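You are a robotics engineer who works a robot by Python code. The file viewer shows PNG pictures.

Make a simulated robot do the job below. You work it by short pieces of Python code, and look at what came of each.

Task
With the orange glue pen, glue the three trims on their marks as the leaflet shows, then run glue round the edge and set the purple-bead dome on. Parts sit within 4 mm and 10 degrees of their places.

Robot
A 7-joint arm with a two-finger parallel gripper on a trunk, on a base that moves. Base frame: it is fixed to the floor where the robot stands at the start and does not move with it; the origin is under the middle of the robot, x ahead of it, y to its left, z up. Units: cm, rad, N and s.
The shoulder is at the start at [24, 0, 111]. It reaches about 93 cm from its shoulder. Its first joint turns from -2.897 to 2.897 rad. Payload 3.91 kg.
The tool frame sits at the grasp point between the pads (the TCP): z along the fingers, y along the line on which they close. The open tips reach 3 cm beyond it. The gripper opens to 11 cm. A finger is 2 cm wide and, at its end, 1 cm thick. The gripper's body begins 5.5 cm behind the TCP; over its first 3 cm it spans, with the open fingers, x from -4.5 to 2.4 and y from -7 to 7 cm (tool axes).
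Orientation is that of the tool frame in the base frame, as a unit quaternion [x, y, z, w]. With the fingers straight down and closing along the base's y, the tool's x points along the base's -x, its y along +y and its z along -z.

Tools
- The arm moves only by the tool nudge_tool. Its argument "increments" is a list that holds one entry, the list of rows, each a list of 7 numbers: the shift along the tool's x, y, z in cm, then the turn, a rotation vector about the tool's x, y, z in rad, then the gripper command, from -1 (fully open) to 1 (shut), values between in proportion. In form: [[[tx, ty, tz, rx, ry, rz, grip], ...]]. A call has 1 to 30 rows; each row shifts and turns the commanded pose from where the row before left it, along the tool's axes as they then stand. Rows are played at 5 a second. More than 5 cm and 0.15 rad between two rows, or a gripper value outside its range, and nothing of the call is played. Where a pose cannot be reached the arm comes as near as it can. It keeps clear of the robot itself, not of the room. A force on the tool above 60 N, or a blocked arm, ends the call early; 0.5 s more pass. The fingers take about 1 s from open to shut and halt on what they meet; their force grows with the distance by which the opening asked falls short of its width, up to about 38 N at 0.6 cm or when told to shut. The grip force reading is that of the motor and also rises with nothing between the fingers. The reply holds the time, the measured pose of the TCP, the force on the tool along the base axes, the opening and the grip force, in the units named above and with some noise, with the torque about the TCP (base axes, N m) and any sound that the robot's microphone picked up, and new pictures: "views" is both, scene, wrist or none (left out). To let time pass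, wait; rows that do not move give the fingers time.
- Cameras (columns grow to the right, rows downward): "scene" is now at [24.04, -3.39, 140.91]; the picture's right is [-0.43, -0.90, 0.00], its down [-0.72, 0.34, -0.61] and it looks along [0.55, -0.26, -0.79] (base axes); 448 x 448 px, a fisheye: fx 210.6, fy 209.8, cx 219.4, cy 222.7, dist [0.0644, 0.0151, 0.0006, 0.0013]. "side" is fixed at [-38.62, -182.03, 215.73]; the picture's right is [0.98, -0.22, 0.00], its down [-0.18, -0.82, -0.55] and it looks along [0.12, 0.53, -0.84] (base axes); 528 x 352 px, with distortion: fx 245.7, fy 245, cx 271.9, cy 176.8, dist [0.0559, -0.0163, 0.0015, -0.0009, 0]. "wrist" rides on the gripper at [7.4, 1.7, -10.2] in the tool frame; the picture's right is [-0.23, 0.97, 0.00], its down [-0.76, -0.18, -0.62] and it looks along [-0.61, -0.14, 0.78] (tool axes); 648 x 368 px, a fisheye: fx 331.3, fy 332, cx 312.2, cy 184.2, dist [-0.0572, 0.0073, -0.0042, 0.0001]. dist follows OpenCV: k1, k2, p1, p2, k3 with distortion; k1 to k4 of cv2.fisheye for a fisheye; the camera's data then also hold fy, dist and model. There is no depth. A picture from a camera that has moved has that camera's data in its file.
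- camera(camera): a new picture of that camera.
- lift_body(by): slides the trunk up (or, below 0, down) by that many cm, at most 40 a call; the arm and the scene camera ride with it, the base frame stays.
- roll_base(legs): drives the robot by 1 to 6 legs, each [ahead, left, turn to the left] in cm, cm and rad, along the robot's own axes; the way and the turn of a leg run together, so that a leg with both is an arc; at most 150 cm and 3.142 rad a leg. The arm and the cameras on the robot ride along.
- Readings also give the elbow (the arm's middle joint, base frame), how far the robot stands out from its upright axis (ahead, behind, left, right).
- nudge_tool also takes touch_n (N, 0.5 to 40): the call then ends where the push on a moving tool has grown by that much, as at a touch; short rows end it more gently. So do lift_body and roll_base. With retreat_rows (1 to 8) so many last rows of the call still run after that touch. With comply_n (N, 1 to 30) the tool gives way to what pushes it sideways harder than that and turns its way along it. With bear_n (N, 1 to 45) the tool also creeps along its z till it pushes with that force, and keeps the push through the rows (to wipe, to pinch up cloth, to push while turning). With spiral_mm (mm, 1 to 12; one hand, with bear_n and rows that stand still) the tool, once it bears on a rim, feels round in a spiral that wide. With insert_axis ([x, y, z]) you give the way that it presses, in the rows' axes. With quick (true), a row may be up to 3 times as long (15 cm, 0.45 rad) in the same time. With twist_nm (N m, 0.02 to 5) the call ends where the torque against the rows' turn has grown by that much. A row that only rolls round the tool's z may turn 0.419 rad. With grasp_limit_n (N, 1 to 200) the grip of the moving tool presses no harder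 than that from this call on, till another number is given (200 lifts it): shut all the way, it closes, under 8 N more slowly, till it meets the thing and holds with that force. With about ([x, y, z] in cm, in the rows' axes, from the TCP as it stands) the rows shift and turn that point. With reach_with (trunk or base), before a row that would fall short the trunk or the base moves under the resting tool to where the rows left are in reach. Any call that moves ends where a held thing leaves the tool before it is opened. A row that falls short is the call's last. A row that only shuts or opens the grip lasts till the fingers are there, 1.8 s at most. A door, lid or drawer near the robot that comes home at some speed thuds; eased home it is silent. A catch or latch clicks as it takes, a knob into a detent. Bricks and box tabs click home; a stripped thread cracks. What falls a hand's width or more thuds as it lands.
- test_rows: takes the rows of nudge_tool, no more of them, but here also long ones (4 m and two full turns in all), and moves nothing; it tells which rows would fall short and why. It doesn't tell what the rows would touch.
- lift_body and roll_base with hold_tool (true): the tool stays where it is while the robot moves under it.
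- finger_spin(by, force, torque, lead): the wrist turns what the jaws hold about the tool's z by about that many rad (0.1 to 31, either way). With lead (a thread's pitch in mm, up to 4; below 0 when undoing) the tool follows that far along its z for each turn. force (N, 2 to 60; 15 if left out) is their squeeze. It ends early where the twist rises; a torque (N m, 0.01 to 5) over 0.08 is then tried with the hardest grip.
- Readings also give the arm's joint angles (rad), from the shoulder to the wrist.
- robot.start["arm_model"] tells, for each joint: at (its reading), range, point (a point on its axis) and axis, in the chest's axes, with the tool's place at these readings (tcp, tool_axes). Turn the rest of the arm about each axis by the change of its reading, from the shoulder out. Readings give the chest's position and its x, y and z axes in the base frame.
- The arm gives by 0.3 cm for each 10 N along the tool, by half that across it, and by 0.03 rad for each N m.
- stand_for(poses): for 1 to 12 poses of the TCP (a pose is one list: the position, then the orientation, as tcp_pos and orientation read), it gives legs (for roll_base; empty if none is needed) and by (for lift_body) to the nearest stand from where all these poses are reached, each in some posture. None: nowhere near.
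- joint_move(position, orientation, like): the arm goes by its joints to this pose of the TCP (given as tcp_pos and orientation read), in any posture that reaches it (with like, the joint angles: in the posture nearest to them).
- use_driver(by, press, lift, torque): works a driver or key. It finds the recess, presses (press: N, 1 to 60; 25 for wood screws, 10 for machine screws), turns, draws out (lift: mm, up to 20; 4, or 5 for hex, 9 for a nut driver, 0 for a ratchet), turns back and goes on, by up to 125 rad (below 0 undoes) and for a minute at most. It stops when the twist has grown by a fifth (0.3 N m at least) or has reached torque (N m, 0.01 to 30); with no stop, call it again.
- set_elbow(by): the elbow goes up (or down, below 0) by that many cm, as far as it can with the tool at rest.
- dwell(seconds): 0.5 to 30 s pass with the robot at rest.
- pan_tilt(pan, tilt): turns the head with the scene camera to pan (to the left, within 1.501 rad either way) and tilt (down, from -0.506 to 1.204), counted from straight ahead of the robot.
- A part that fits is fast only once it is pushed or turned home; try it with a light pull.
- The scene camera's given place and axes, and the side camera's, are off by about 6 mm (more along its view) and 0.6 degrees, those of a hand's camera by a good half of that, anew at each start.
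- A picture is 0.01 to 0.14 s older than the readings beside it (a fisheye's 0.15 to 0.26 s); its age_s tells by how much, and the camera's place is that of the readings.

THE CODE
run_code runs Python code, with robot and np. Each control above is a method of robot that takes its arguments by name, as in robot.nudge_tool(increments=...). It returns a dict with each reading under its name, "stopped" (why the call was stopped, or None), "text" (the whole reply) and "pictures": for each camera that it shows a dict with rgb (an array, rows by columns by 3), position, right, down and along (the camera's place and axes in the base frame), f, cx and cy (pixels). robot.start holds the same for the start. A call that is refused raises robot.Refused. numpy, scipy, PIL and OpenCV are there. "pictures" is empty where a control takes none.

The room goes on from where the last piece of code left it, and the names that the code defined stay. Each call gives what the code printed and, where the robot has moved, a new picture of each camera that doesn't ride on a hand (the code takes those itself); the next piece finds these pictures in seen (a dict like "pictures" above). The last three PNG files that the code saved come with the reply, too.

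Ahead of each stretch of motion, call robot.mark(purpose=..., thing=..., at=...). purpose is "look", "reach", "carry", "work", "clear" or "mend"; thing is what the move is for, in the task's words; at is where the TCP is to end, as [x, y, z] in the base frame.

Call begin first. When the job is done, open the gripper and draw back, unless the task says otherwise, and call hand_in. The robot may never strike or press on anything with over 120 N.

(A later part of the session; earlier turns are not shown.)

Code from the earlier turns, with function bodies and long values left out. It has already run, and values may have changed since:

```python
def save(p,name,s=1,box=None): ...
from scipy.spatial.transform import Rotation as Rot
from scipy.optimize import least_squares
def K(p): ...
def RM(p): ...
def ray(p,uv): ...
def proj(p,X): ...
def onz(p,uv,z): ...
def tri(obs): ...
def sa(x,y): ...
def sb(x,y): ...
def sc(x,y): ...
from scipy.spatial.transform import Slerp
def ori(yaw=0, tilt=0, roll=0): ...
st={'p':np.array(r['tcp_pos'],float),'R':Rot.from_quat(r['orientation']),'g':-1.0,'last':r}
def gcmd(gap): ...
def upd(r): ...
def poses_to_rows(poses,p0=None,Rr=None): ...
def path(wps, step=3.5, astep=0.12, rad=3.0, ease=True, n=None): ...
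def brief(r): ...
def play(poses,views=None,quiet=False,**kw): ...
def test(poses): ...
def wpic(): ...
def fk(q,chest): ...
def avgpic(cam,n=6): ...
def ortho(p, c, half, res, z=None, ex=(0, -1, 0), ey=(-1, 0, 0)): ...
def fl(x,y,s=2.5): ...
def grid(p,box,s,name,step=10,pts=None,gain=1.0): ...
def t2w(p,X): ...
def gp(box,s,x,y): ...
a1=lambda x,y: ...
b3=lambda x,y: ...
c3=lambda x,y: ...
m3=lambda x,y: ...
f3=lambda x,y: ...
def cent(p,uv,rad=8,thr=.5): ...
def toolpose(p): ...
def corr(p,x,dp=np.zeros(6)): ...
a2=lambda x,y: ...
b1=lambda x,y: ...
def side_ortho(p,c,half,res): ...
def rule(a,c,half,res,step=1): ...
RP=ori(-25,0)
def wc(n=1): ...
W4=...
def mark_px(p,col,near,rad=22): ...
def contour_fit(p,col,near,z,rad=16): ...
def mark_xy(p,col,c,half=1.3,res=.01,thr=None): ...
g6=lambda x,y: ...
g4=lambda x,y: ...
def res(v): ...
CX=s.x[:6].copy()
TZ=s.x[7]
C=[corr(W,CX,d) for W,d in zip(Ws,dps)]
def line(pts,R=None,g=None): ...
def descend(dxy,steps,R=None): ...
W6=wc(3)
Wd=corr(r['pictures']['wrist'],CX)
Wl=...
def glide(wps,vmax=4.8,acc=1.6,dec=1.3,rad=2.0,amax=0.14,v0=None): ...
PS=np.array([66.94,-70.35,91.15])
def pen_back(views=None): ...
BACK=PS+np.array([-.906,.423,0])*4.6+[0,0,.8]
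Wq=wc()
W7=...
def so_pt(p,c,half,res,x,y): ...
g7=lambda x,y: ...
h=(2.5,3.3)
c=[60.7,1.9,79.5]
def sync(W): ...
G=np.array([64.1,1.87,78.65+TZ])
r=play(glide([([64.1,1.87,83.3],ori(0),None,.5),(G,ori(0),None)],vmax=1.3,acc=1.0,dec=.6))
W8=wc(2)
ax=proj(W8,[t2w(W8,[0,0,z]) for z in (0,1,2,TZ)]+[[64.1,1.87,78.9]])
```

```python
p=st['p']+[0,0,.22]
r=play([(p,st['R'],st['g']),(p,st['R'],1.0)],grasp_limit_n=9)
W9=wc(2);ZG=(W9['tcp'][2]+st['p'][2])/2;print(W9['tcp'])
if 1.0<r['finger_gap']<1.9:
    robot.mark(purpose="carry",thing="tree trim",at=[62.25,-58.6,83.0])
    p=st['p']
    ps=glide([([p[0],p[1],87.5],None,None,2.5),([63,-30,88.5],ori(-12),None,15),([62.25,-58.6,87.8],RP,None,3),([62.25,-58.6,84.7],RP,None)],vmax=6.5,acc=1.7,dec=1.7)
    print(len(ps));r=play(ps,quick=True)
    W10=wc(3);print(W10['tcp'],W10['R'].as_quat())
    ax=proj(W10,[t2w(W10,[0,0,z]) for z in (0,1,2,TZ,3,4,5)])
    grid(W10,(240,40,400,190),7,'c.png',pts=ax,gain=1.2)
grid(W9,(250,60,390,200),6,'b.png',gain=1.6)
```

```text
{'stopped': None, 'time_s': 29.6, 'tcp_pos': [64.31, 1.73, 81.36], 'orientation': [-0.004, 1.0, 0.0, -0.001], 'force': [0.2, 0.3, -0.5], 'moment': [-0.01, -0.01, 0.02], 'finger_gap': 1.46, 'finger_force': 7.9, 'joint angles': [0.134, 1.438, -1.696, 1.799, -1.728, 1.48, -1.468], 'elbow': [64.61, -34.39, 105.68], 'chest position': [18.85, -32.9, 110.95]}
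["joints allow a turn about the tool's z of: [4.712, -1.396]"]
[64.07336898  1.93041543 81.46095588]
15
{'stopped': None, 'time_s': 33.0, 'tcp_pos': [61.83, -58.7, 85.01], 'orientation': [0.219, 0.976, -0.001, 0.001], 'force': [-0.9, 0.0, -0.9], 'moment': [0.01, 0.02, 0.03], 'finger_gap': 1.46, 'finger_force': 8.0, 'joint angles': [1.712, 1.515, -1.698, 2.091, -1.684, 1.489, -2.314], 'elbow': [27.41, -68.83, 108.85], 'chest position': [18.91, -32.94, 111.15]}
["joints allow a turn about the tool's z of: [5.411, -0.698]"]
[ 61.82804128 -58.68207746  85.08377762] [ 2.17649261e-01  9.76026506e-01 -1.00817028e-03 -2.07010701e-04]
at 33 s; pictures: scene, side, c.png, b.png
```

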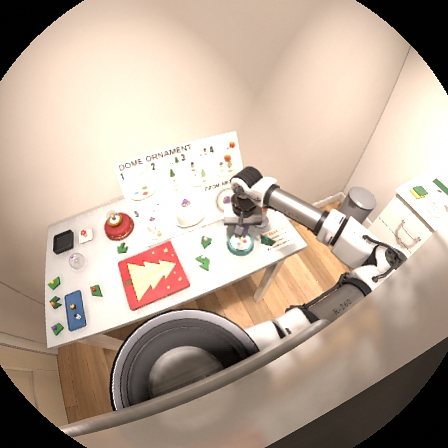

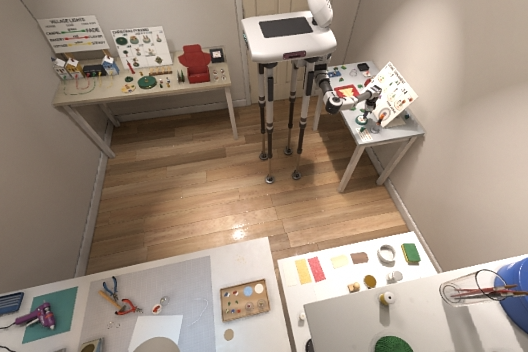

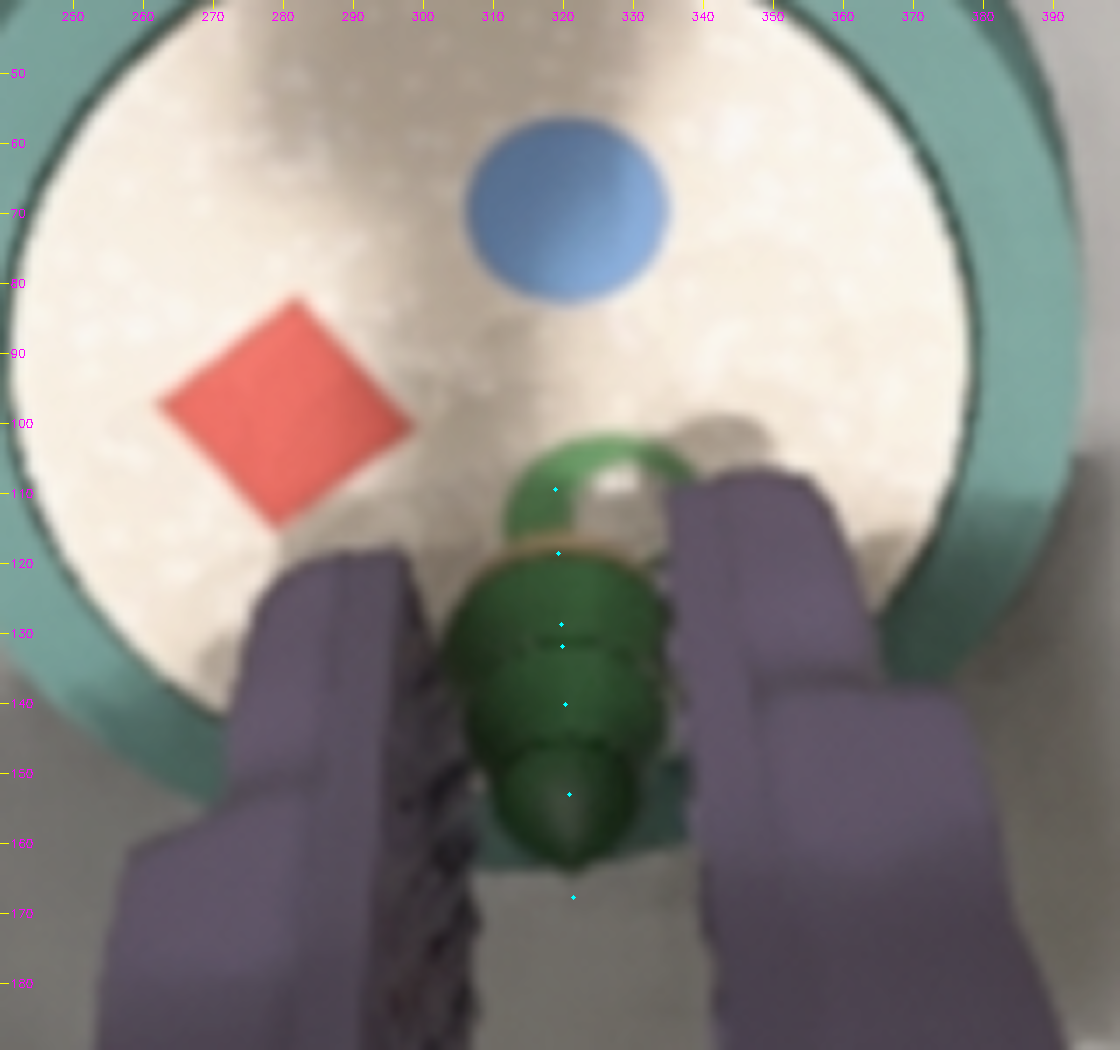

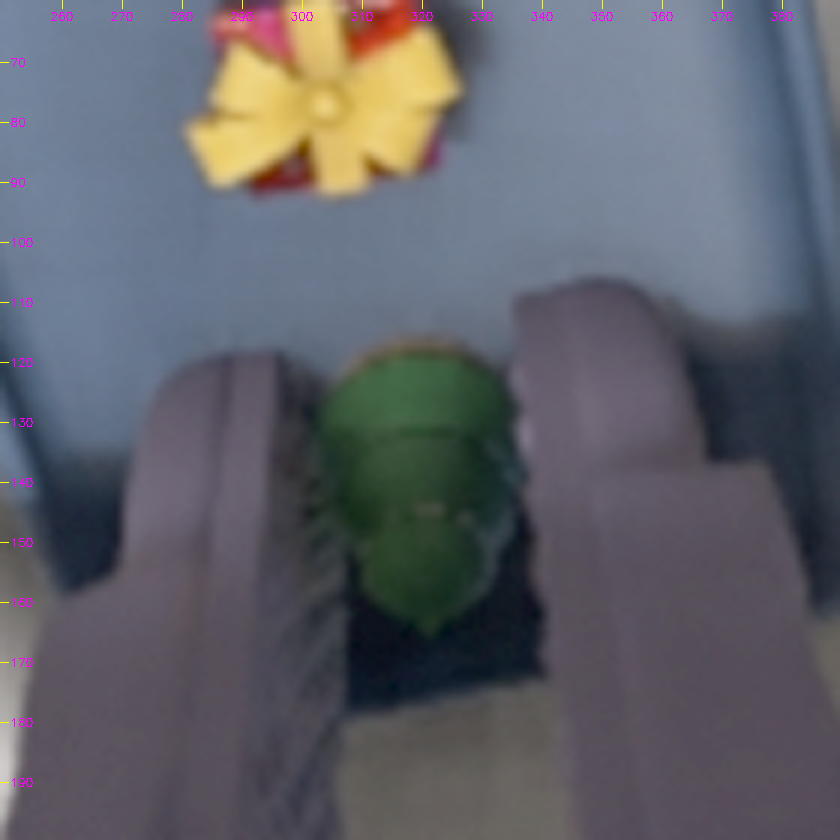

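```python
W6c=W6
for nm,W in (('W3',C[3]),('W6',W6),('Wd',Wd),('Wl',Wl),('W10',W10)):
  for z in (79.95,):
    b=mark_xy(W,'blue',[60.1,-57.35,z]);rd=mark_xy(W,'red',[60.1,-59.87,z])
    print(nm,W['tcp'].round(2),b[0].round(2),round(b[1],3),rd[0].round(2),round(rd[1],3),round(rd[2],1),np.linalg.norm(b[0]-rd[0]).round(3))
for W in (W6,Wl): print(mark_xy(W,'green',[62.25,-58.6,79.95]))
g10=lambda x,y:gp((240,40),7,x,y)
P_=onz(W10,[g10(505,520),g10(520,478),g10(560,447),g10(612,433),g10(660,442),g10(695,468)],79.95)
f=least_squares(lambda c:np.linalg.norm(P_[:,:2]-c,axis=1)-.735,[62.2,-58.6]);print(f.x,f.fun)
print(t2w(W10,[0,0,2.85]))
```

```text
W3 [ 56.01 -64.61  94.21] [ 60.16 -57.29  79.95] 1.146 [ 60.12 -59.84  79.95] 1.263 1.3 2.545
W6 [ 62.01 -58.5   95.05] [ 60.1  -57.34  79.95] 1.156 [ 60.08 -59.86  79.95] 1.256 1.4 2.52
Wd [ 62.52 -58.59  91.58] [ 60.18 -57.39  79.95] 1.164 [ 60.15 -59.92  79.95] 1.277 0.9 2.529
Wl [ 62.47 -58.61  95.18] [ 60.25 -57.35  79.95] 1.174 [ 60.23 -59.9   79.95] 1.272 0.7 2.541
W10 [ 61.83 -58.68  85.08] [ 60.23 -57.33  79.95] 1.196 [ 60.2  -59.86  79.95] 1.296 90.0 2.523
(array([ 62.22538232, -58.59681386,  79.95      ]), np.float64(1.2427791436936813), 40.95551300048828)
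(array([ 61.8786482 , -58.88161144,  79.95      ]), np.float64(1.7276863141207088), -0.0)
[ 62.33489104 -58.5849928 ] [ 0.02687284  0.01071333 -0.02273318 -0.00980723  0.01001757  0.0247318 ]
[ 61.82563887 -58.68742945  82.23378366]
at 33 s; pictures: none, as the robot has not moved
```

```python
ZD=79.95
def place_fine(off,h,slow=.16,n=8,touch=2.0,R=None):
    st_=[h*.55,h*.45] if h>.05 else []
    return play(descend(off,st_+[slow]*n,R),touch_n=touch,views='wrist')
sync(W10)
r=play(descend([.45,.09],[.7,.55,.2]))
W11=wc()
b=mark_xy(W11,'blue',[60.2,-57.35,ZD]);rd=mark_xy(W11,'red',[60.2,-59.87,ZD])
tgt=(b[0]+rd[0])/2+[2.14,0,0];ft=t2w(W11,[0,0,2.85]);off=tgt-ft;print(b,rd,off)
if np.abs(off[:2]).max()>.45: off[:2]=0
r=play(descend(off[:2]*.8,[.25,.2]+[.15]*7),touch_n=2.0,views='wrist')
W12=wc(2);print(W12['tcp'])
b=mark_xy(W12,'blue',[60.2,-57.35,ZD]);rd=mark_xy(W12,'red',[60.2,-59.87,ZD])
tgt=(b[0]+rd[0])/2+[2.14,0,0];ft=t2w(W12,[0,0,2.85]);print(b,rd,tgt-ft)
save(np.hstack([grid(W11,(260,50,380,180),5,None,gain=1.2),grid(W12,(260,50,380,180),5,None,gain=1.2)]),'c.png')
```

```text
{'stopped': None, 'time_s': 34.1, 'tcp_pos': [62.27, -58.61, 83.53], 'orientation': [0.219, 0.976, -0.001, 0.001], 'force': [-0.5, -0.2, -0.4], 'moment': [0.06, -0.01, 0.0], 'finger_gap': 1.46, 'finger_force': 8.4, 'joint angles': [1.696, 1.499, -1.728, 2.073, -1.714, 1.47, -2.311], 'elbow': [28.06, -69.22, 107.99], 'chest position': [18.91, -32.94, 111.15]}
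["joints allow a turn about the tool's z of: [5.411, -0.698]"]
(array([ 60.19773981, -57.25501248,  79.95      ]), np.float64(1.2011661000877438), 38.65980911254883) (array([ 60.17024785, -59.78731001,  79.95      ]), np.float64(1.3064072871811456), 0.7345210313796997) [ 0.08977693 -0.05148016 -0.70118358]
{'stopped': "stopped in row 4: the force on the tool changed by as much as was asked; the commanded pose now lies on the row's line, as far along as the tool got", 'time_s': 35.3, 'tcp_pos': [62.52, -58.55, 83.08], 'orientation': [0.219, 0.976, -0.001, 0.001], 'force': [0.4, 0.4, 0.6], 'moment': [-0.01, -0.01, 0.0], 'finger_gap': 1.46, 'finger_force': 8.1, 'joint angles': [1.691, 1.494, -1.735, 2.07, -1.719, 1.464, -2.309], 'elbow': [27.85, -69.0, 107.54], 'chest position': [18.91, -32.95, 111.14]}
["joints allow a turn about the tool's z of: [5.411, -0.698]", "stopped in row 4: the force on the tool changed by as much as was asked; the commanded pose now lies on the row's line, as far along as the tool got"]
[ 62.24381157 -58.55259983  83.15739826]
(array([ 60.09839199, -57.43042907,  79.95      ]), np.float64(1.2155657119218195), 45.0) (array([ 60.06481982, -59.98332178,  79.95      ]), np.float64(1.3159027319676784), 0.7742201685905457) [-0.02160506 -0.14901829 -0.35740318]
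at 35 s; pictures: scene, side, c.png
```

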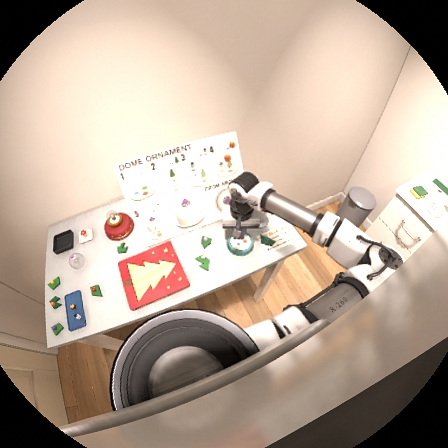

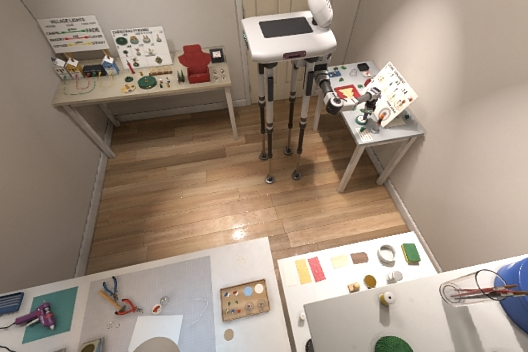

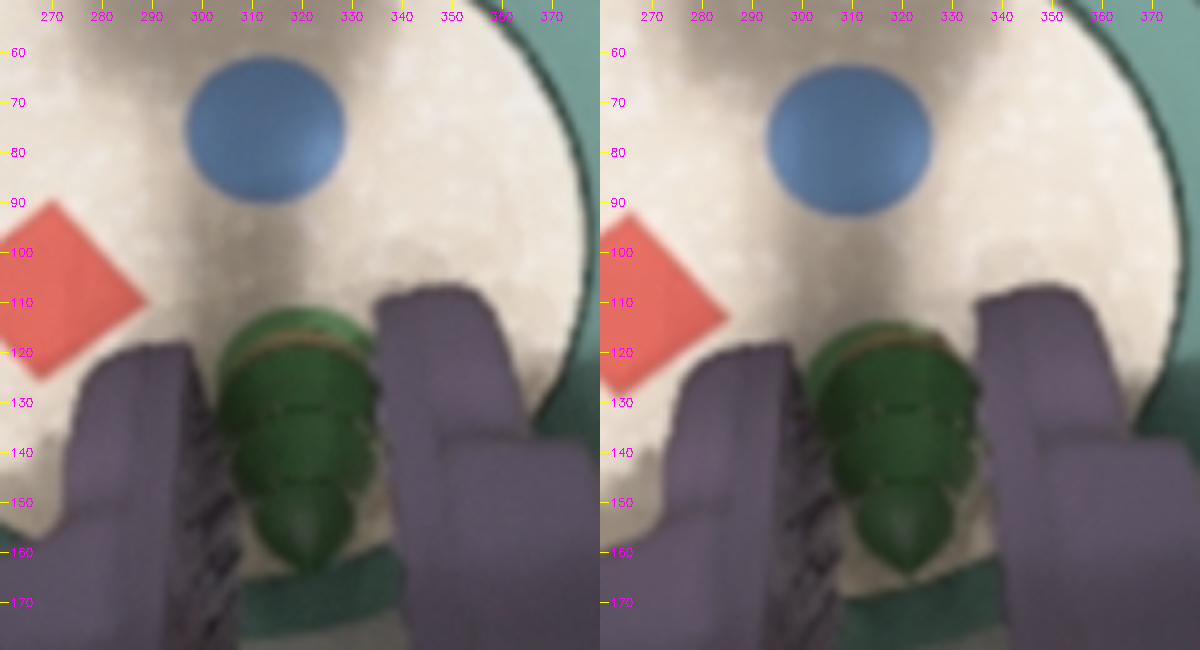

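```python
p=st['p']+[0,-.06,-.2]
r=play(line([p,p,p,p]))
W13=wc(2);print(W13['tcp'])
b=mark_xy(W13,'blue',[60.2,-57.35,ZD]);rd=mark_xy(W13,'red',[60.2,-59.87,ZD])
tgt=(b[0]+rd[0])/2+[2.14,0,0];ft=t2w(W13,[0,0,2.85]);print(b,rd,tgt-ft,np.linalg.norm(b[0]-rd[0]))
save(np.hstack([grid(W12,(260,50,380,180),5,None,gain=1.2),grid(W13,(260,50,380,180),5,None,gain=1.2)]),'c.png')
```

```text
{'stopped': None, 'time_s': 36.1, 'tcp_pos': [62.5, -58.58, 83.06], 'orientation': [0.219, 0.976, 0.0, 0.001], 'force': [0.3, 2.0, 4.4], 'moment': [0.07, -0.01, -0.03], 'finger_gap': 1.46, 'finger_force': 8.4, 'joint angles': [1.693, 1.494, -1.735, 2.068, -1.719, 1.463, -2.311], 'elbow': [27.85, -69.0, 107.54], 'chest position': [18.89, -32.93, 111.15]}
['mean force: [0.8, 1.62, 4.47]', "joints allow a turn about the tool's z of: [5.411, -0.698]"]
[ 62.22935127 -58.58653021  83.13911653]
(array([ 60.09584957, -57.4423938 ,  79.95      ]), np.float64(1.215894732285653), 45.0) (array([ 60.06031763, -59.99310428,  79.95      ]), np.float64(1.3170801038661242), 0.8814040422439575) [-0.01508082 -0.13054228 -0.33911916] 2.5509579506896682
at 36 s; pictures: scene, side, c.png
```

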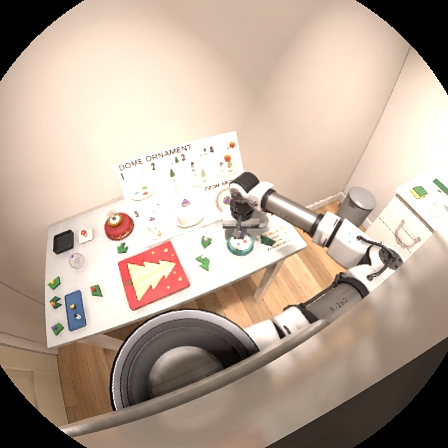

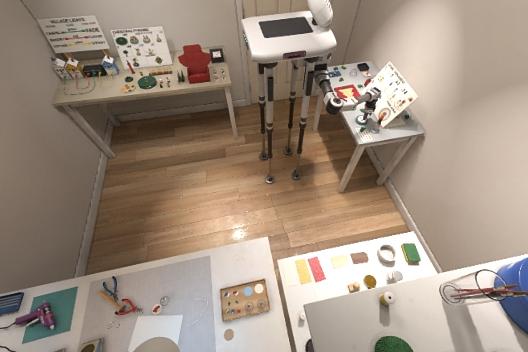

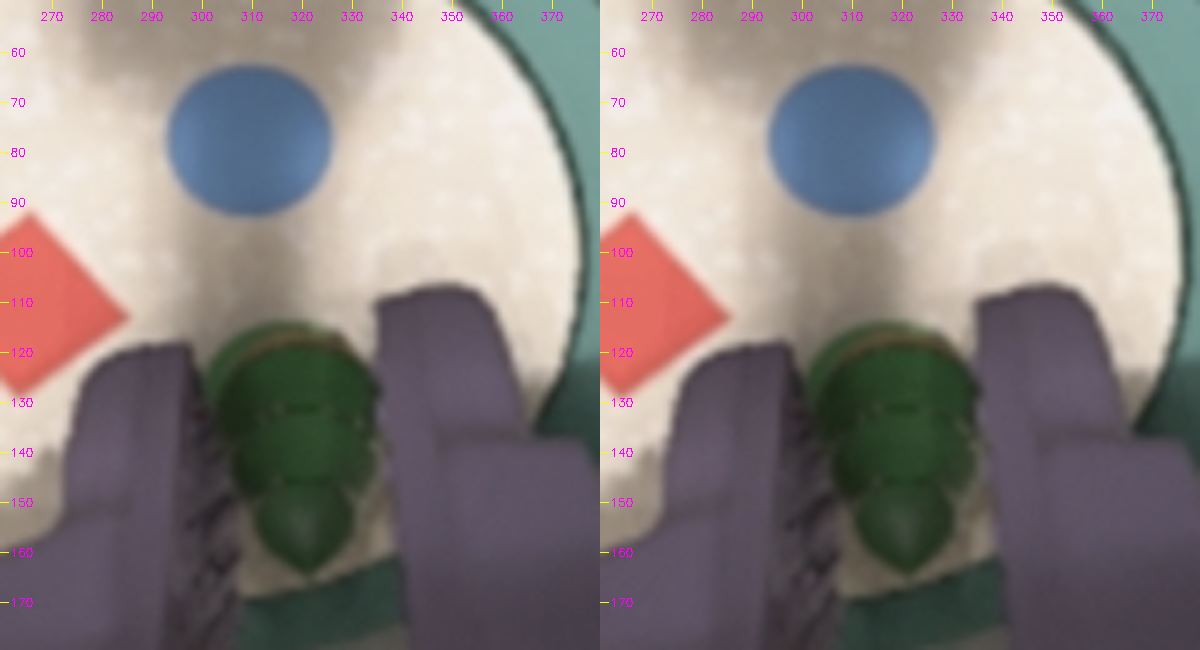

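```python
gq=lambda x,y:gp((200,10),3,x,y);g4=lambda x,y:gp((200,10),4,x,y)
print('pen top now',onz(Wq,gq(344,603),93.8).round(2),'before',onz(corr(W4,CX) if False else W4,g4(483,833),93.8).round(2),Wq['tcp'].round(2))
robot.mark(purpose="clear",thing="tree trim",at=[62.4,-58.6,87.5])
p=st['p']+[0,.05,.18]
ps=[(p,st['R'],gcmd(2.9))]*1+[(p,st['R'],gcmd(2.9))]+line([p+[0,0,.8],p+[0,0,2.4],p+[0,0,4.2]],g=gcmd(2.9))
r=play(ps)
W14=wc(3)
grid(W14,(240,10,400,160),7,'c.png',gain=1.2)
```

```text
pen top now [ 66.87 -70.45  93.8 ] before [ 66.83 -70.27  93.8 ] [ 67.1  -70.29  91.38]
{'stopped': None, 'time_s': 37.5, 'tcp_pos': [62.43, -58.58, 87.45], 'orientation': [0.219, 0.976, 0.0, 0.002], 'force': [-0.1, 1.4, -0.3], 'moment': [0.02, 0.02, 0.04], 'finger_gap': 2.88, 'finger_force': 0.0, 'joint angles': [1.696, 1.552, -1.653, 2.087, -1.632, 1.508, -2.309], 'elbow': [27.81, -69.19, 110.12], 'chest position': [18.91, -32.94, 111.14]}
["joints allow a turn about the tool's z of: [5.411, -0.698]"]
at 38 s; pictures: scene, side, c.png
```

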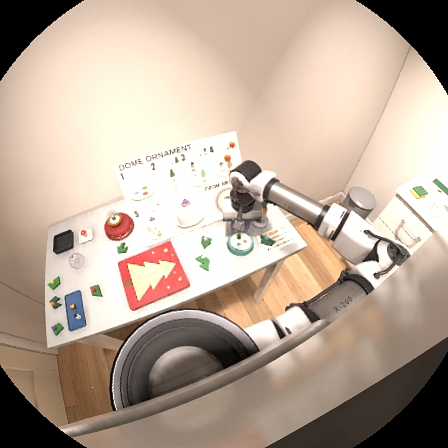

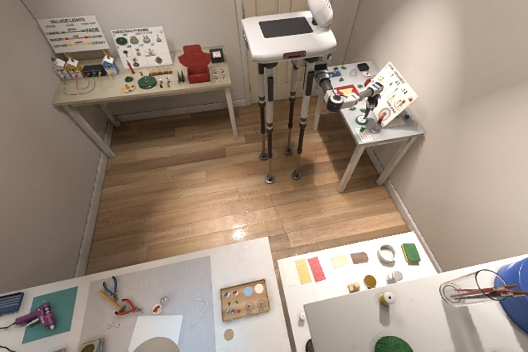

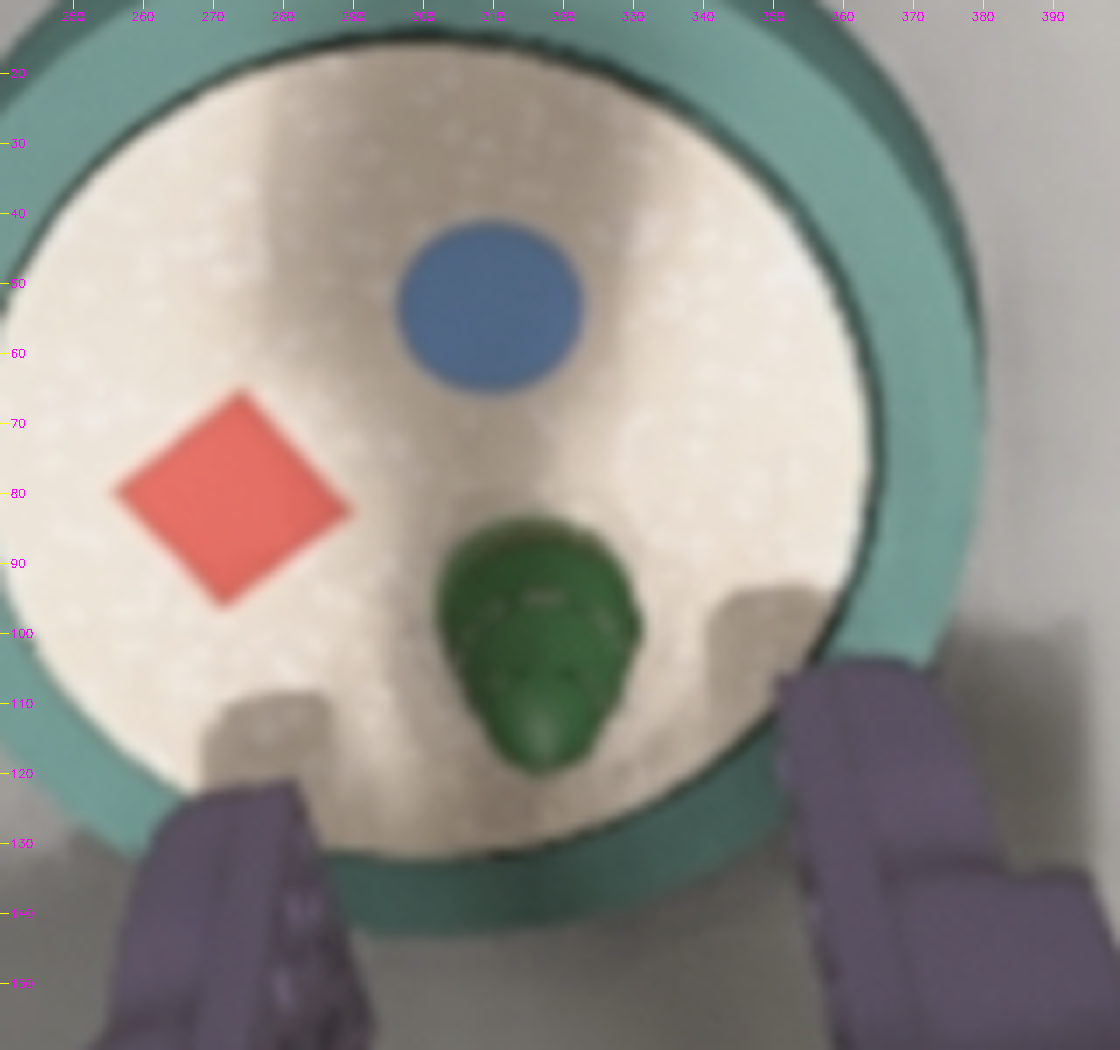

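```python
def pen_reach(P_):
    robot.mark(purpose="reach",thing="orange glue pen",at=list(map(float,P_)))
    B=np.array(P_)+np.array([-.906,.423,0])*4.6+[0,0,.9]
    ps=glide([(B,RP,gcmd(4.6),2.2),(P_,RP,None)],vmax=3.2,acc=1.4,dec=1.0)
    r=play(ps);W=wc(2);print(W['tcp'])
    ax=proj(W,[t2w(W,[0,0,z]) for z in np.arange(-3,13,1.)])
    grid(W,(200,10,440,270),4,'c.png',pts=ax,gain=1.4)
    return W
W15=pen_reach([66.85,-70.38,91.05])
```

```text
{'stopped': None, 'time_s': 39.6, 'tcp_pos': [66.94, -70.41, 90.84], 'orientation': [0.214, 0.977, -0.002, -0.001], 'force': [0.8, 0.0, -0.3], 'moment': [-0.04, 0.0, -0.03], 'finger_gap': 4.57, 'finger_force': 0.1, 'joint angles': [1.618, 1.604, -1.588, 1.681, -1.543, 1.553, -2.648], 'elbow': [30.84, -68.96, 112.07], 'chest position': [18.94, -32.97, 110.82]}
["joints allow a turn about the tool's z of: [5.585, -0.349]"]
[ 66.78174884 -70.21427573  90.86732664]
at 40 s; pictures: scene, side, c.png
```

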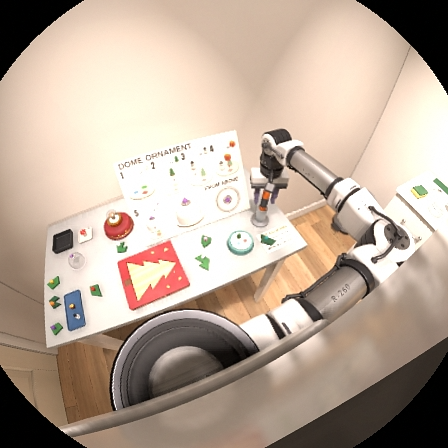

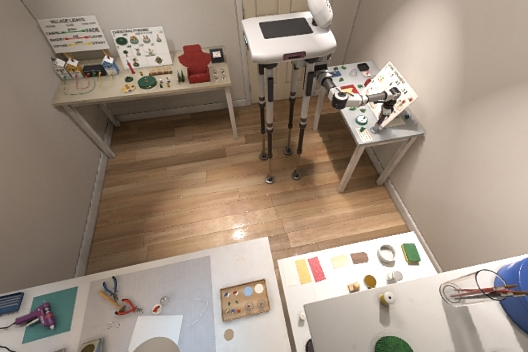

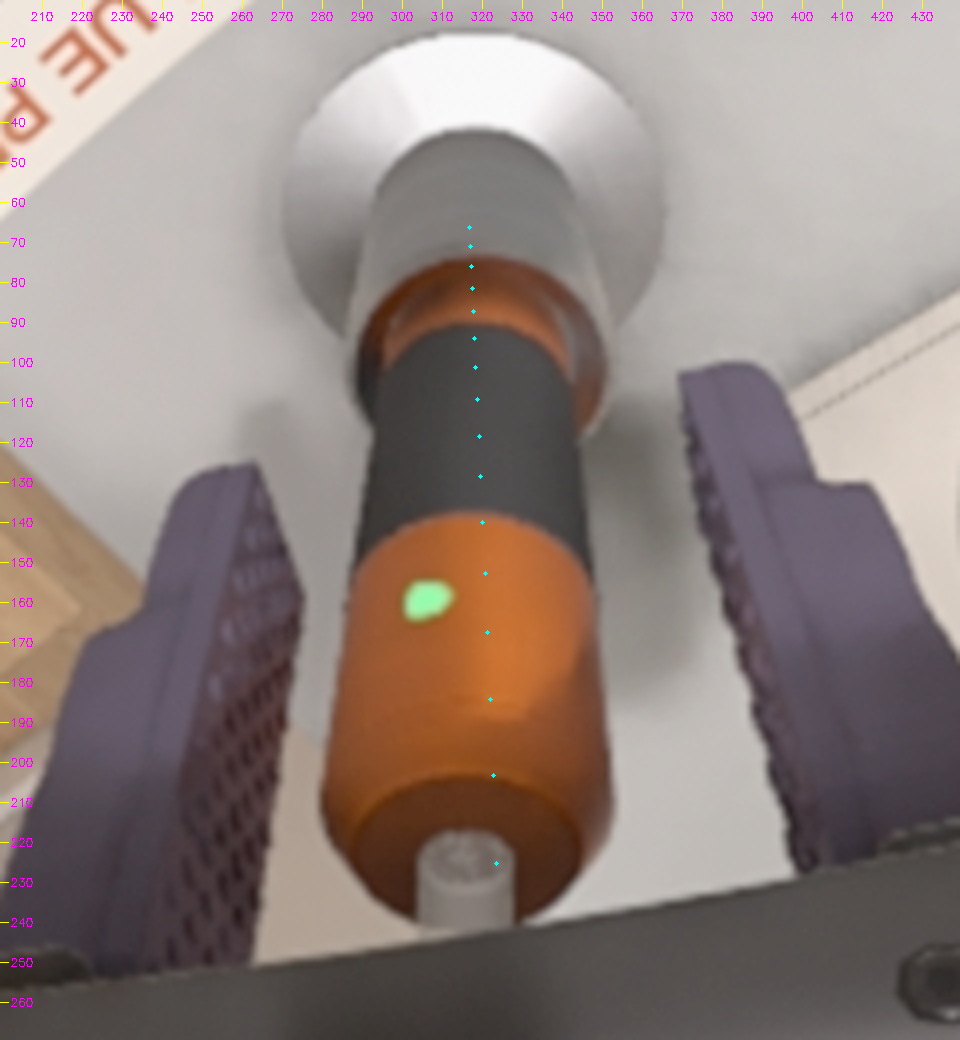

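```python
def pen_take(xy,what,z=93.4,R=None):
    global PS,BACK,ZP
    r=play([(st['p'],st['R'],1.0)],grasp_limit_n=30)
    W=wc();ZP=(st['p'][2]+W['tcp'][2])/2;PS=np.r_[66.88,-70.33,ZP+.05];BACK=PS+np.array([-.906,.423,0])*4.6+[0,0,.8]
    if not 2.0<r['finger_gap']<2.7: return None
    robot.mark(purpose="carry",thing="orange glue pen",at=[xy[0],xy[1],z])
    p=st['p'];R=RP if R is None else R
    r=play(glide([(p+[0,0,8.6],RP,None,2.0),([xy[0],xy[1],98.6],R,None,2.5),([xy[0],xy[1],z],R,None)],vmax=3.4,acc=1.3,dec=1.0))
    W=wc(3);print(W['tcp'],W['R'].as_quat())
    ax=proj(W,[t2w(W,[0,0,z]) for z in np.arange(3,15,1.)])
    grid(W,(250,0,390,130),8,'c.png',pts=ax)
    return W
W16=pen_take([60.15,-57.35],'blue',z=93.0)
print(mark_xy(W16,'red',[60.15,-59.87,80.1]))
```

```text
{'stopped': None, 'time_s': 40.9, 'tcp_pos': [66.89, -70.22, 90.82], 'orientation': [0.214, 0.977, -0.002, -0.001], 'force': [-0.3, 0.6, 1.4], 'moment': [0.01, 0.02, -0.01], 'finger_gap': 2.33, 'finger_force': 27.6, 'joint angles': [1.616, 1.602, -1.587, 1.681, -1.541, 1.553, -2.648], 'elbow': [30.84, -68.96, 112.07], 'chest position': [18.94, -32.97, 110.82]}
['mean force: [0.12, 0.23, 0.1]', "joints allow a turn about the tool's z of: [5.585, -0.349]"]
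{'stopped': None, 'time_s': 43.6, 'tcp_pos': [60.17, -57.58, 93.16], 'orientation': [0.218, 0.976, 0.0, 0.0], 'force': [0.4, 1.1, -1.1], 'moment': [-0.03, -0.01, 0.0], 'finger_gap': 2.33, 'finger_force': 27.9, 'joint angles': [1.752, 1.627, -1.539, 2.169, -1.508, 1.567, -2.285], 'elbow': [25.92, -68.96, 113.48], 'chest position': [19.1, -32.95, 111.4]}
["joints allow a turn about the tool's z of: [5.236, -0.698]"]
[ 59.98745667 -57.48028981  93.10174934] [ 2.17874532e-01  9.75975854e-01 -3.03655655e-05 -1.34901679e-03]
(array([ 59.90671634, -59.86924741,  80.1       ]), np.float64(1.2067725552066555), 90.0)
at 44 s; pictures: scene, side, c.png
```

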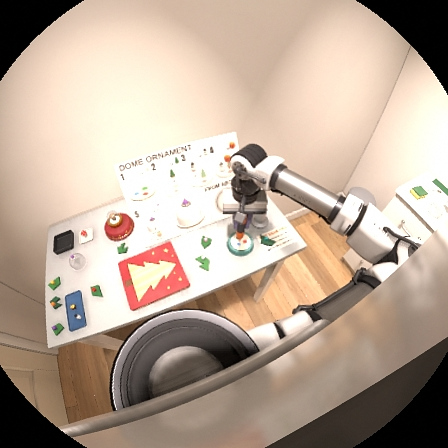

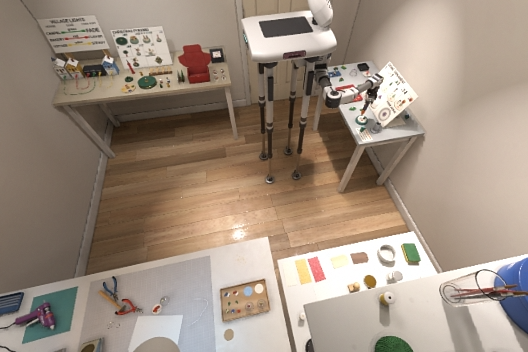

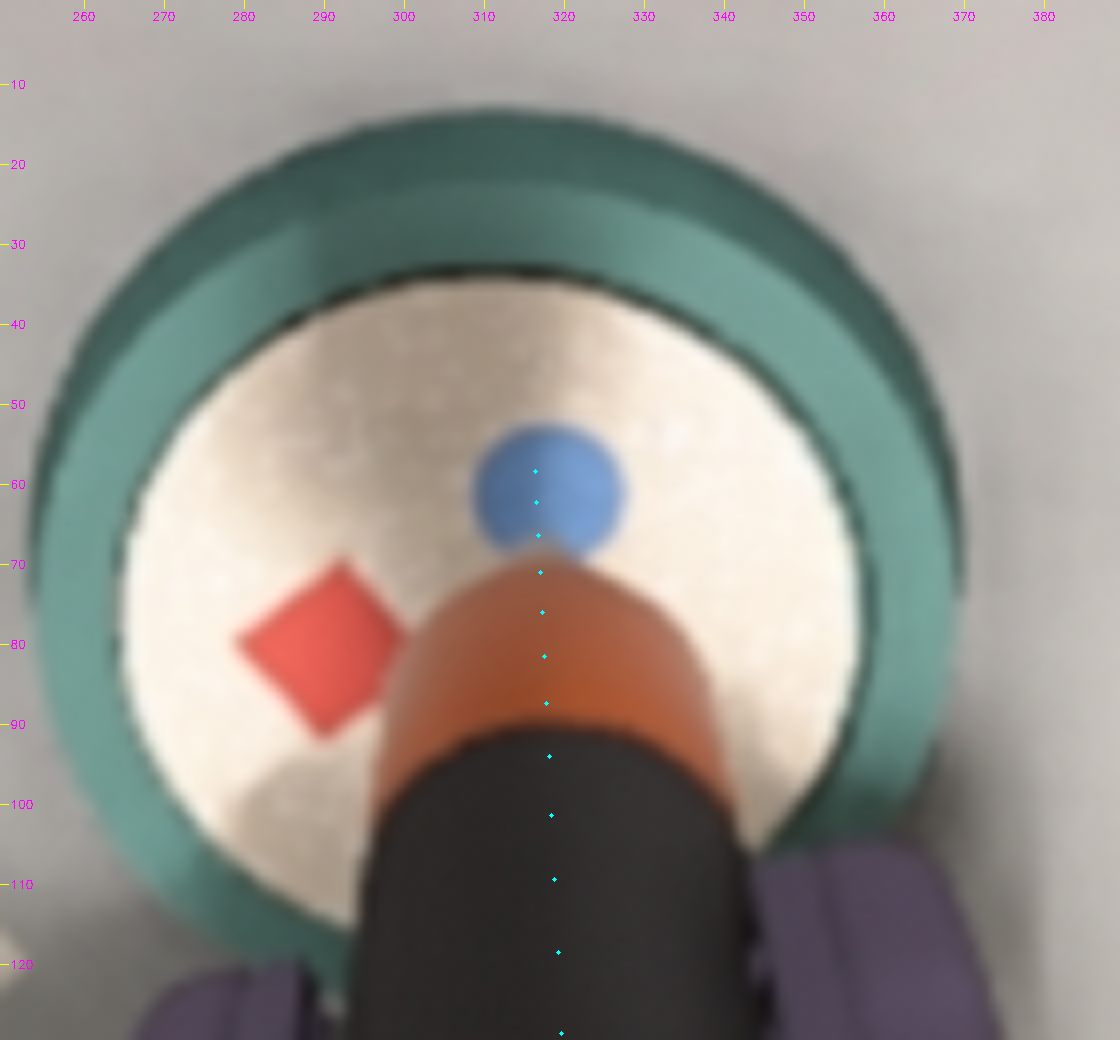

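```python
robot.mark(purpose="work",thing="glue dot on the blue mark",at=[60.1,-57.4,91.2])
r=play(descend([0.0,.05],[.5,.45,.3,.2]+[.14]*9),touch_n=2.5,views='wrist')
T0=r['time_s'];Wd2=wc(2);print(Wd2['tcp'])
grid(Wd2,(250,0,390,130),8,'c.png')
```

```text
{'stopped': "stopped in row 8: the force on the tool changed by as much as was asked; the commanded pose now lies on the row's line, as far along as the tool got", 'time_s': 45.7, 'tcp_pos': [60.21, -57.49, 91.46], 'orientation': [0.218, 0.976, 0.001, 0.0], 'force': [-0.1, 0.6, 1.2], 'moment': [-0.03, -0.04, -0.01], 'finger_gap': 2.33, 'finger_force': 28.3, 'joint angles': [1.751, 1.609, -1.576, 2.173, -1.543, 1.546, -2.281], 'elbow': [25.96, -69.05, 112.92], 'chest position': [19.08, -32.94, 111.4]}
["joints allow a turn about the tool's z of: [5.236, -0.698]", "stopped in row 8: the force on the tool changed by as much as was asked; the commanded pose now lies on the row's line, as far along as the tool got"]
[ 60.09855163 -57.3592977   91.51776051]
at 46 s; pictures: scene, side, c.png
```

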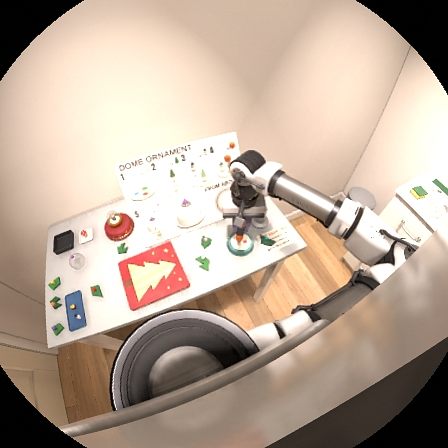

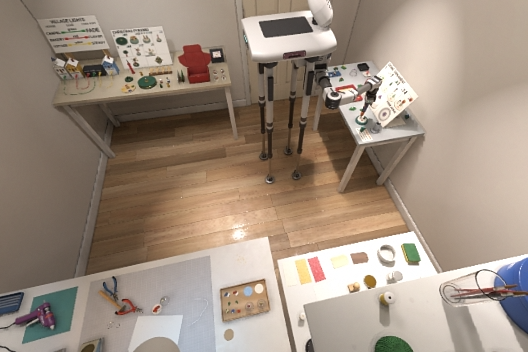

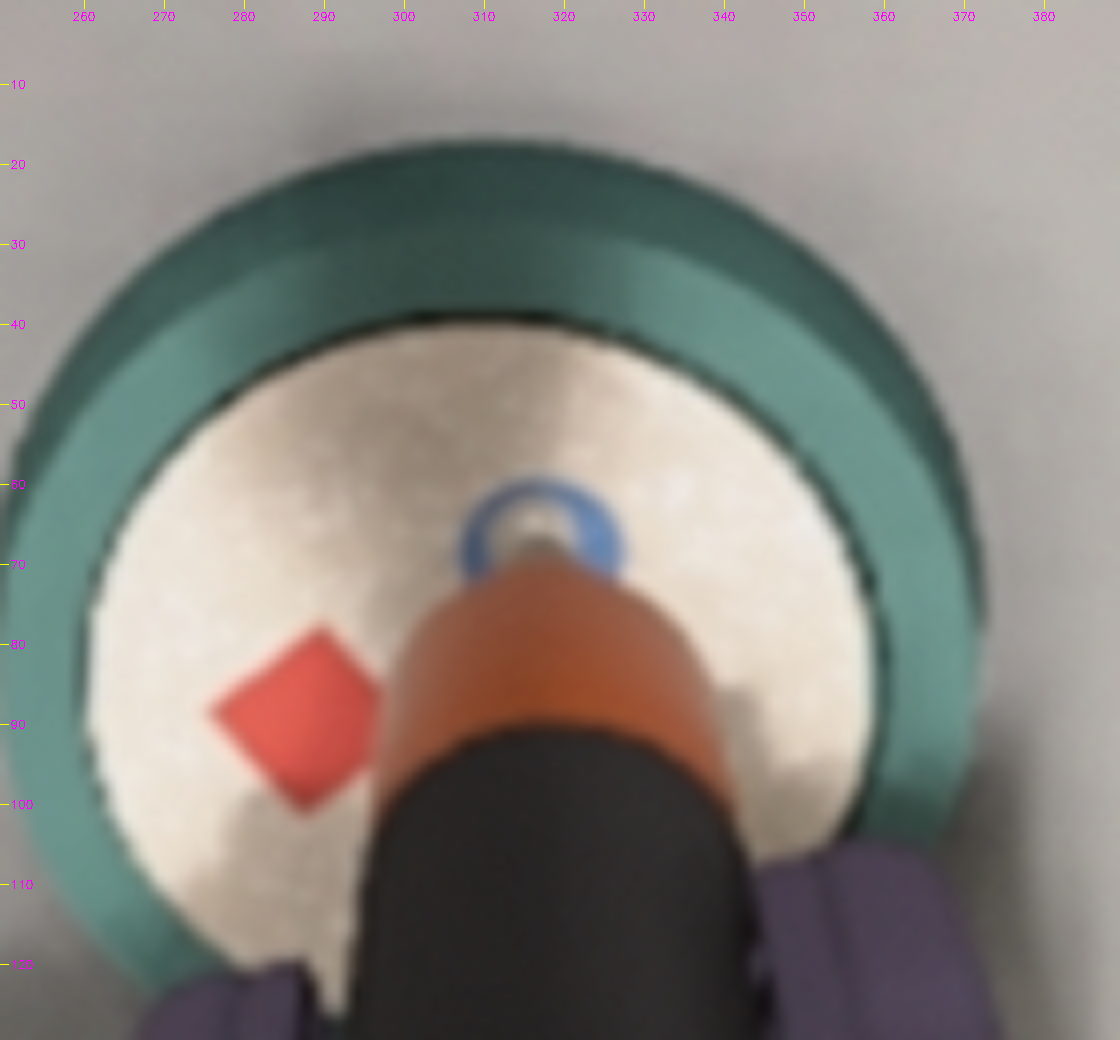

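```python
r=pen_back()
Wq=wc()
if not r['stopped'] and r['finger_gap']>3.2:
    SN=np.array([57.11,0.66,78.5]);RS=ori(-85)
    robot.mark(purpose="reach",thing="snowman trim",at=[57.11,0.66,81.6])
    ps=glide([(BACK,RP,None,2.0),([61.5,-33,90],ori(-55),gcmd(2.9),15),([57.11,0.66,87.3],RS,None,3),([57.11,0.66,84.4],RS,None)],vmax=6.5,acc=1.7,dec=1.6)
    print(len(ps));r=play(ps,quick=True)
    W17=wc(3);print(W17['tcp'],W17['R'].as_quat())
    ax=proj(W17,[t2w(W17,[0,0,z]) for z in np.arange(0,8,1.)]+[SN])
    grid(W17,(240,30,440,190),6,'c.png',pts=ax,gain=1.3)
    grid(Wq,(200,10,440,270),3,'b.png')
```

```text
11
{'stopped': None, 'time_s': 48.4, 'tcp_pos': [66.92, -70.21, 90.81], 'orientation': [0.217, 0.976, 0.0, -0.001], 'force': [0.1, -0.3, -0.2], 'moment': [-0.03, 0.02, -0.04], 'finger_gap': 4.25, 'finger_force': 0.1, 'joint angles': [1.616, 1.592, -1.59, 1.682, -1.553, 1.552, -2.637], 'elbow': [30.8, -68.86, 112.1], 'chest position': [19.09, -32.95, 111.4]}
["joints allow a turn about the tool's z of: [5.585, -0.349]"]
16
{'stopped': None, 'time_s': 52.0, 'tcp_pos': [57.12, 0.45, 84.35], 'orientation': [0.676, 0.737, 0.001, -0.003], 'force': [0.5, 0.0, 0.7], 'moment': [0.0, 0.01, 0.02], 'finger_gap': 2.93, 'finger_force': 0.0, 'joint angles': [0.15, 1.468, -1.684, 2.021, -1.714, 1.511, 0.223], 'elbow': [65.06, -34.89, 107.31], 'chest position': [18.97, -33.06, 111.55]}
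["joints allow a turn about the tool's z of: [2.793, -3.142]"]
[57.12701544  0.6195115  84.57875714] [ 0.67527095  0.73756806  0.00073824 -0.00139959]
at 52 s; pictures: scene, side, c.png, b.png
```

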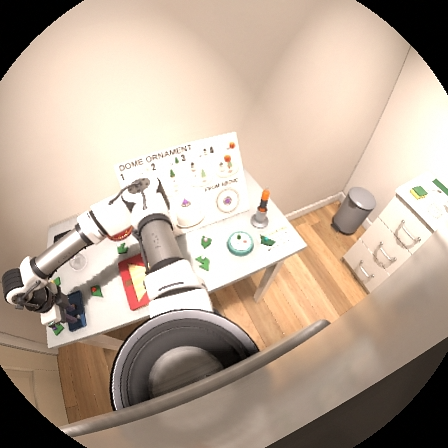

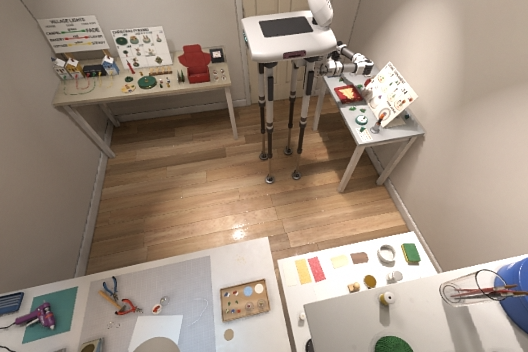

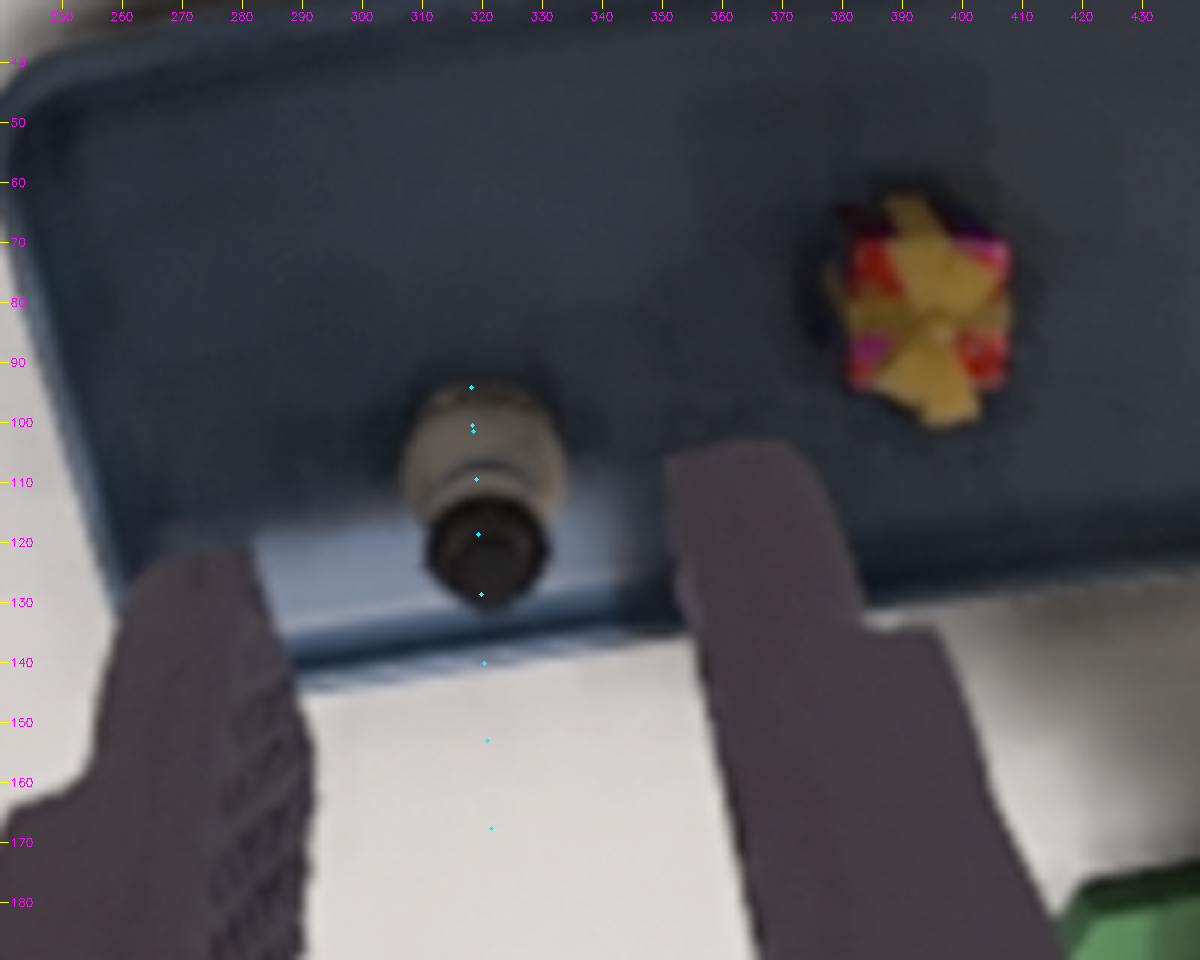

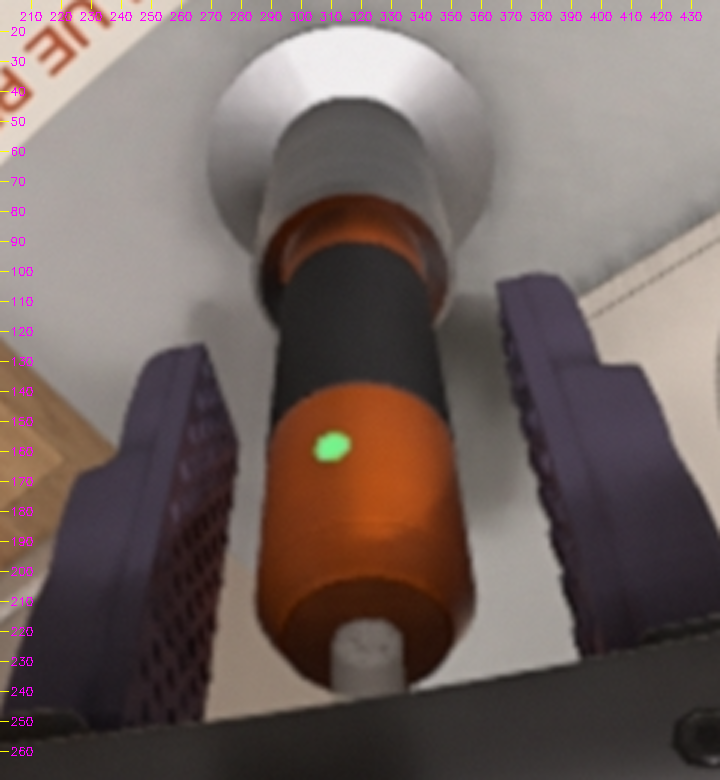

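```python
sync(W17)
g17=lambda x,y:gp((240,30),6,x,y)
sn=onz(W17,g17(484,473),79.25);print(sn)
G=np.array([sn[0],sn[1],81.72])
ps=glide([([G[0],G[1],83.4],RS,None,.5),(G,RS,None)],vmax=1.3,acc=1.0,dec=.6)
ps.append((G,RS,1.0))
r=play(ps,grasp_limit_n=9)
W18=wc(2);ZG=(W18['tcp'][2]+st['p'][2])/2;print(W18['tcp'])
RB=ori(-30)
if 1.0<r['finger_gap']<1.8 and not r['stopped']:
    robot.mark(purpose="carry",thing="snowman trim",at=[60.15,-57.35,83.4])
    p=st['p']
    ps=glide([([p[0],p[1],87.5],None,None,2.5),([61,-30,89],ori(-57),None,15),([60.3,-57.3,88.5],RB,None,2.5),([60.3,-57.3,84.9],RB,None)],vmax=6.5,acc=1.7,dec=1.5)
    print(len(ps));r=play(ps,quick=True)
    W19=wc(3);print(W19['tcp'],W19['R'].as_quat())
    ax=proj(W19,[t2w(W19,[0,0,z]) for z in (0,1,2,3,4,5)])
    grid(W19,(240,60,400,210),7,'c.png',pts=ax,gain=1.2)
grid(W18,(250,60,440,200),6,'b.png',gain=1.8)
```

```text
[57.18492671  0.52783989 79.25      ]
{'stopped': None, 'time_s': 54.8, 'tcp_pos': [57.08, 0.47, 81.55], 'orientation': [0.675, 0.738, -0.001, 0.002], 'force': [0.3, -0.2, 0.1], 'moment': [-0.03, -0.01, -0.02], 'finger_gap': 1.3, 'finger_force': 9.9, 'joint angles': [0.143, 1.438, -1.74, 2.004, -1.763, 1.478, 0.222], 'elbow': [64.53, -34.48, 106.26], 'chest position': [18.97, -33.06, 111.54]}
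["joints allow a turn about the tool's z of: [2.967, -3.142]"]
[57.00980293  0.56874016 81.81023219]
14
{'stopped': None, 'time_s': 58.0, 'tcp_pos': [60.23, -57.28, 85.06], 'orientation': [0.262, 0.965, 0.0, 0.002], 'force': [-0.4, 0.1, 0.2], 'moment': [0.02, -0.01, 0.01], 'finger_gap': 1.3, 'finger_force': 10.0, 'joint angles': [1.735, 1.595, -1.742, 2.166, -1.648, 1.414, -2.18], 'elbow': [26.58, -69.14, 111.54], 'chest position': [18.87, -32.96, 111.08]}
["joints allow a turn about the tool's z of: [5.236, -0.698]"]
[ 60.12348263 -57.07607685  85.05500411] [2.59723278e-01 9.65681990e-01 1.09769322e-03 9.53423265e-04]
at 58 s; pictures: scene, side, c.png, b.png
```

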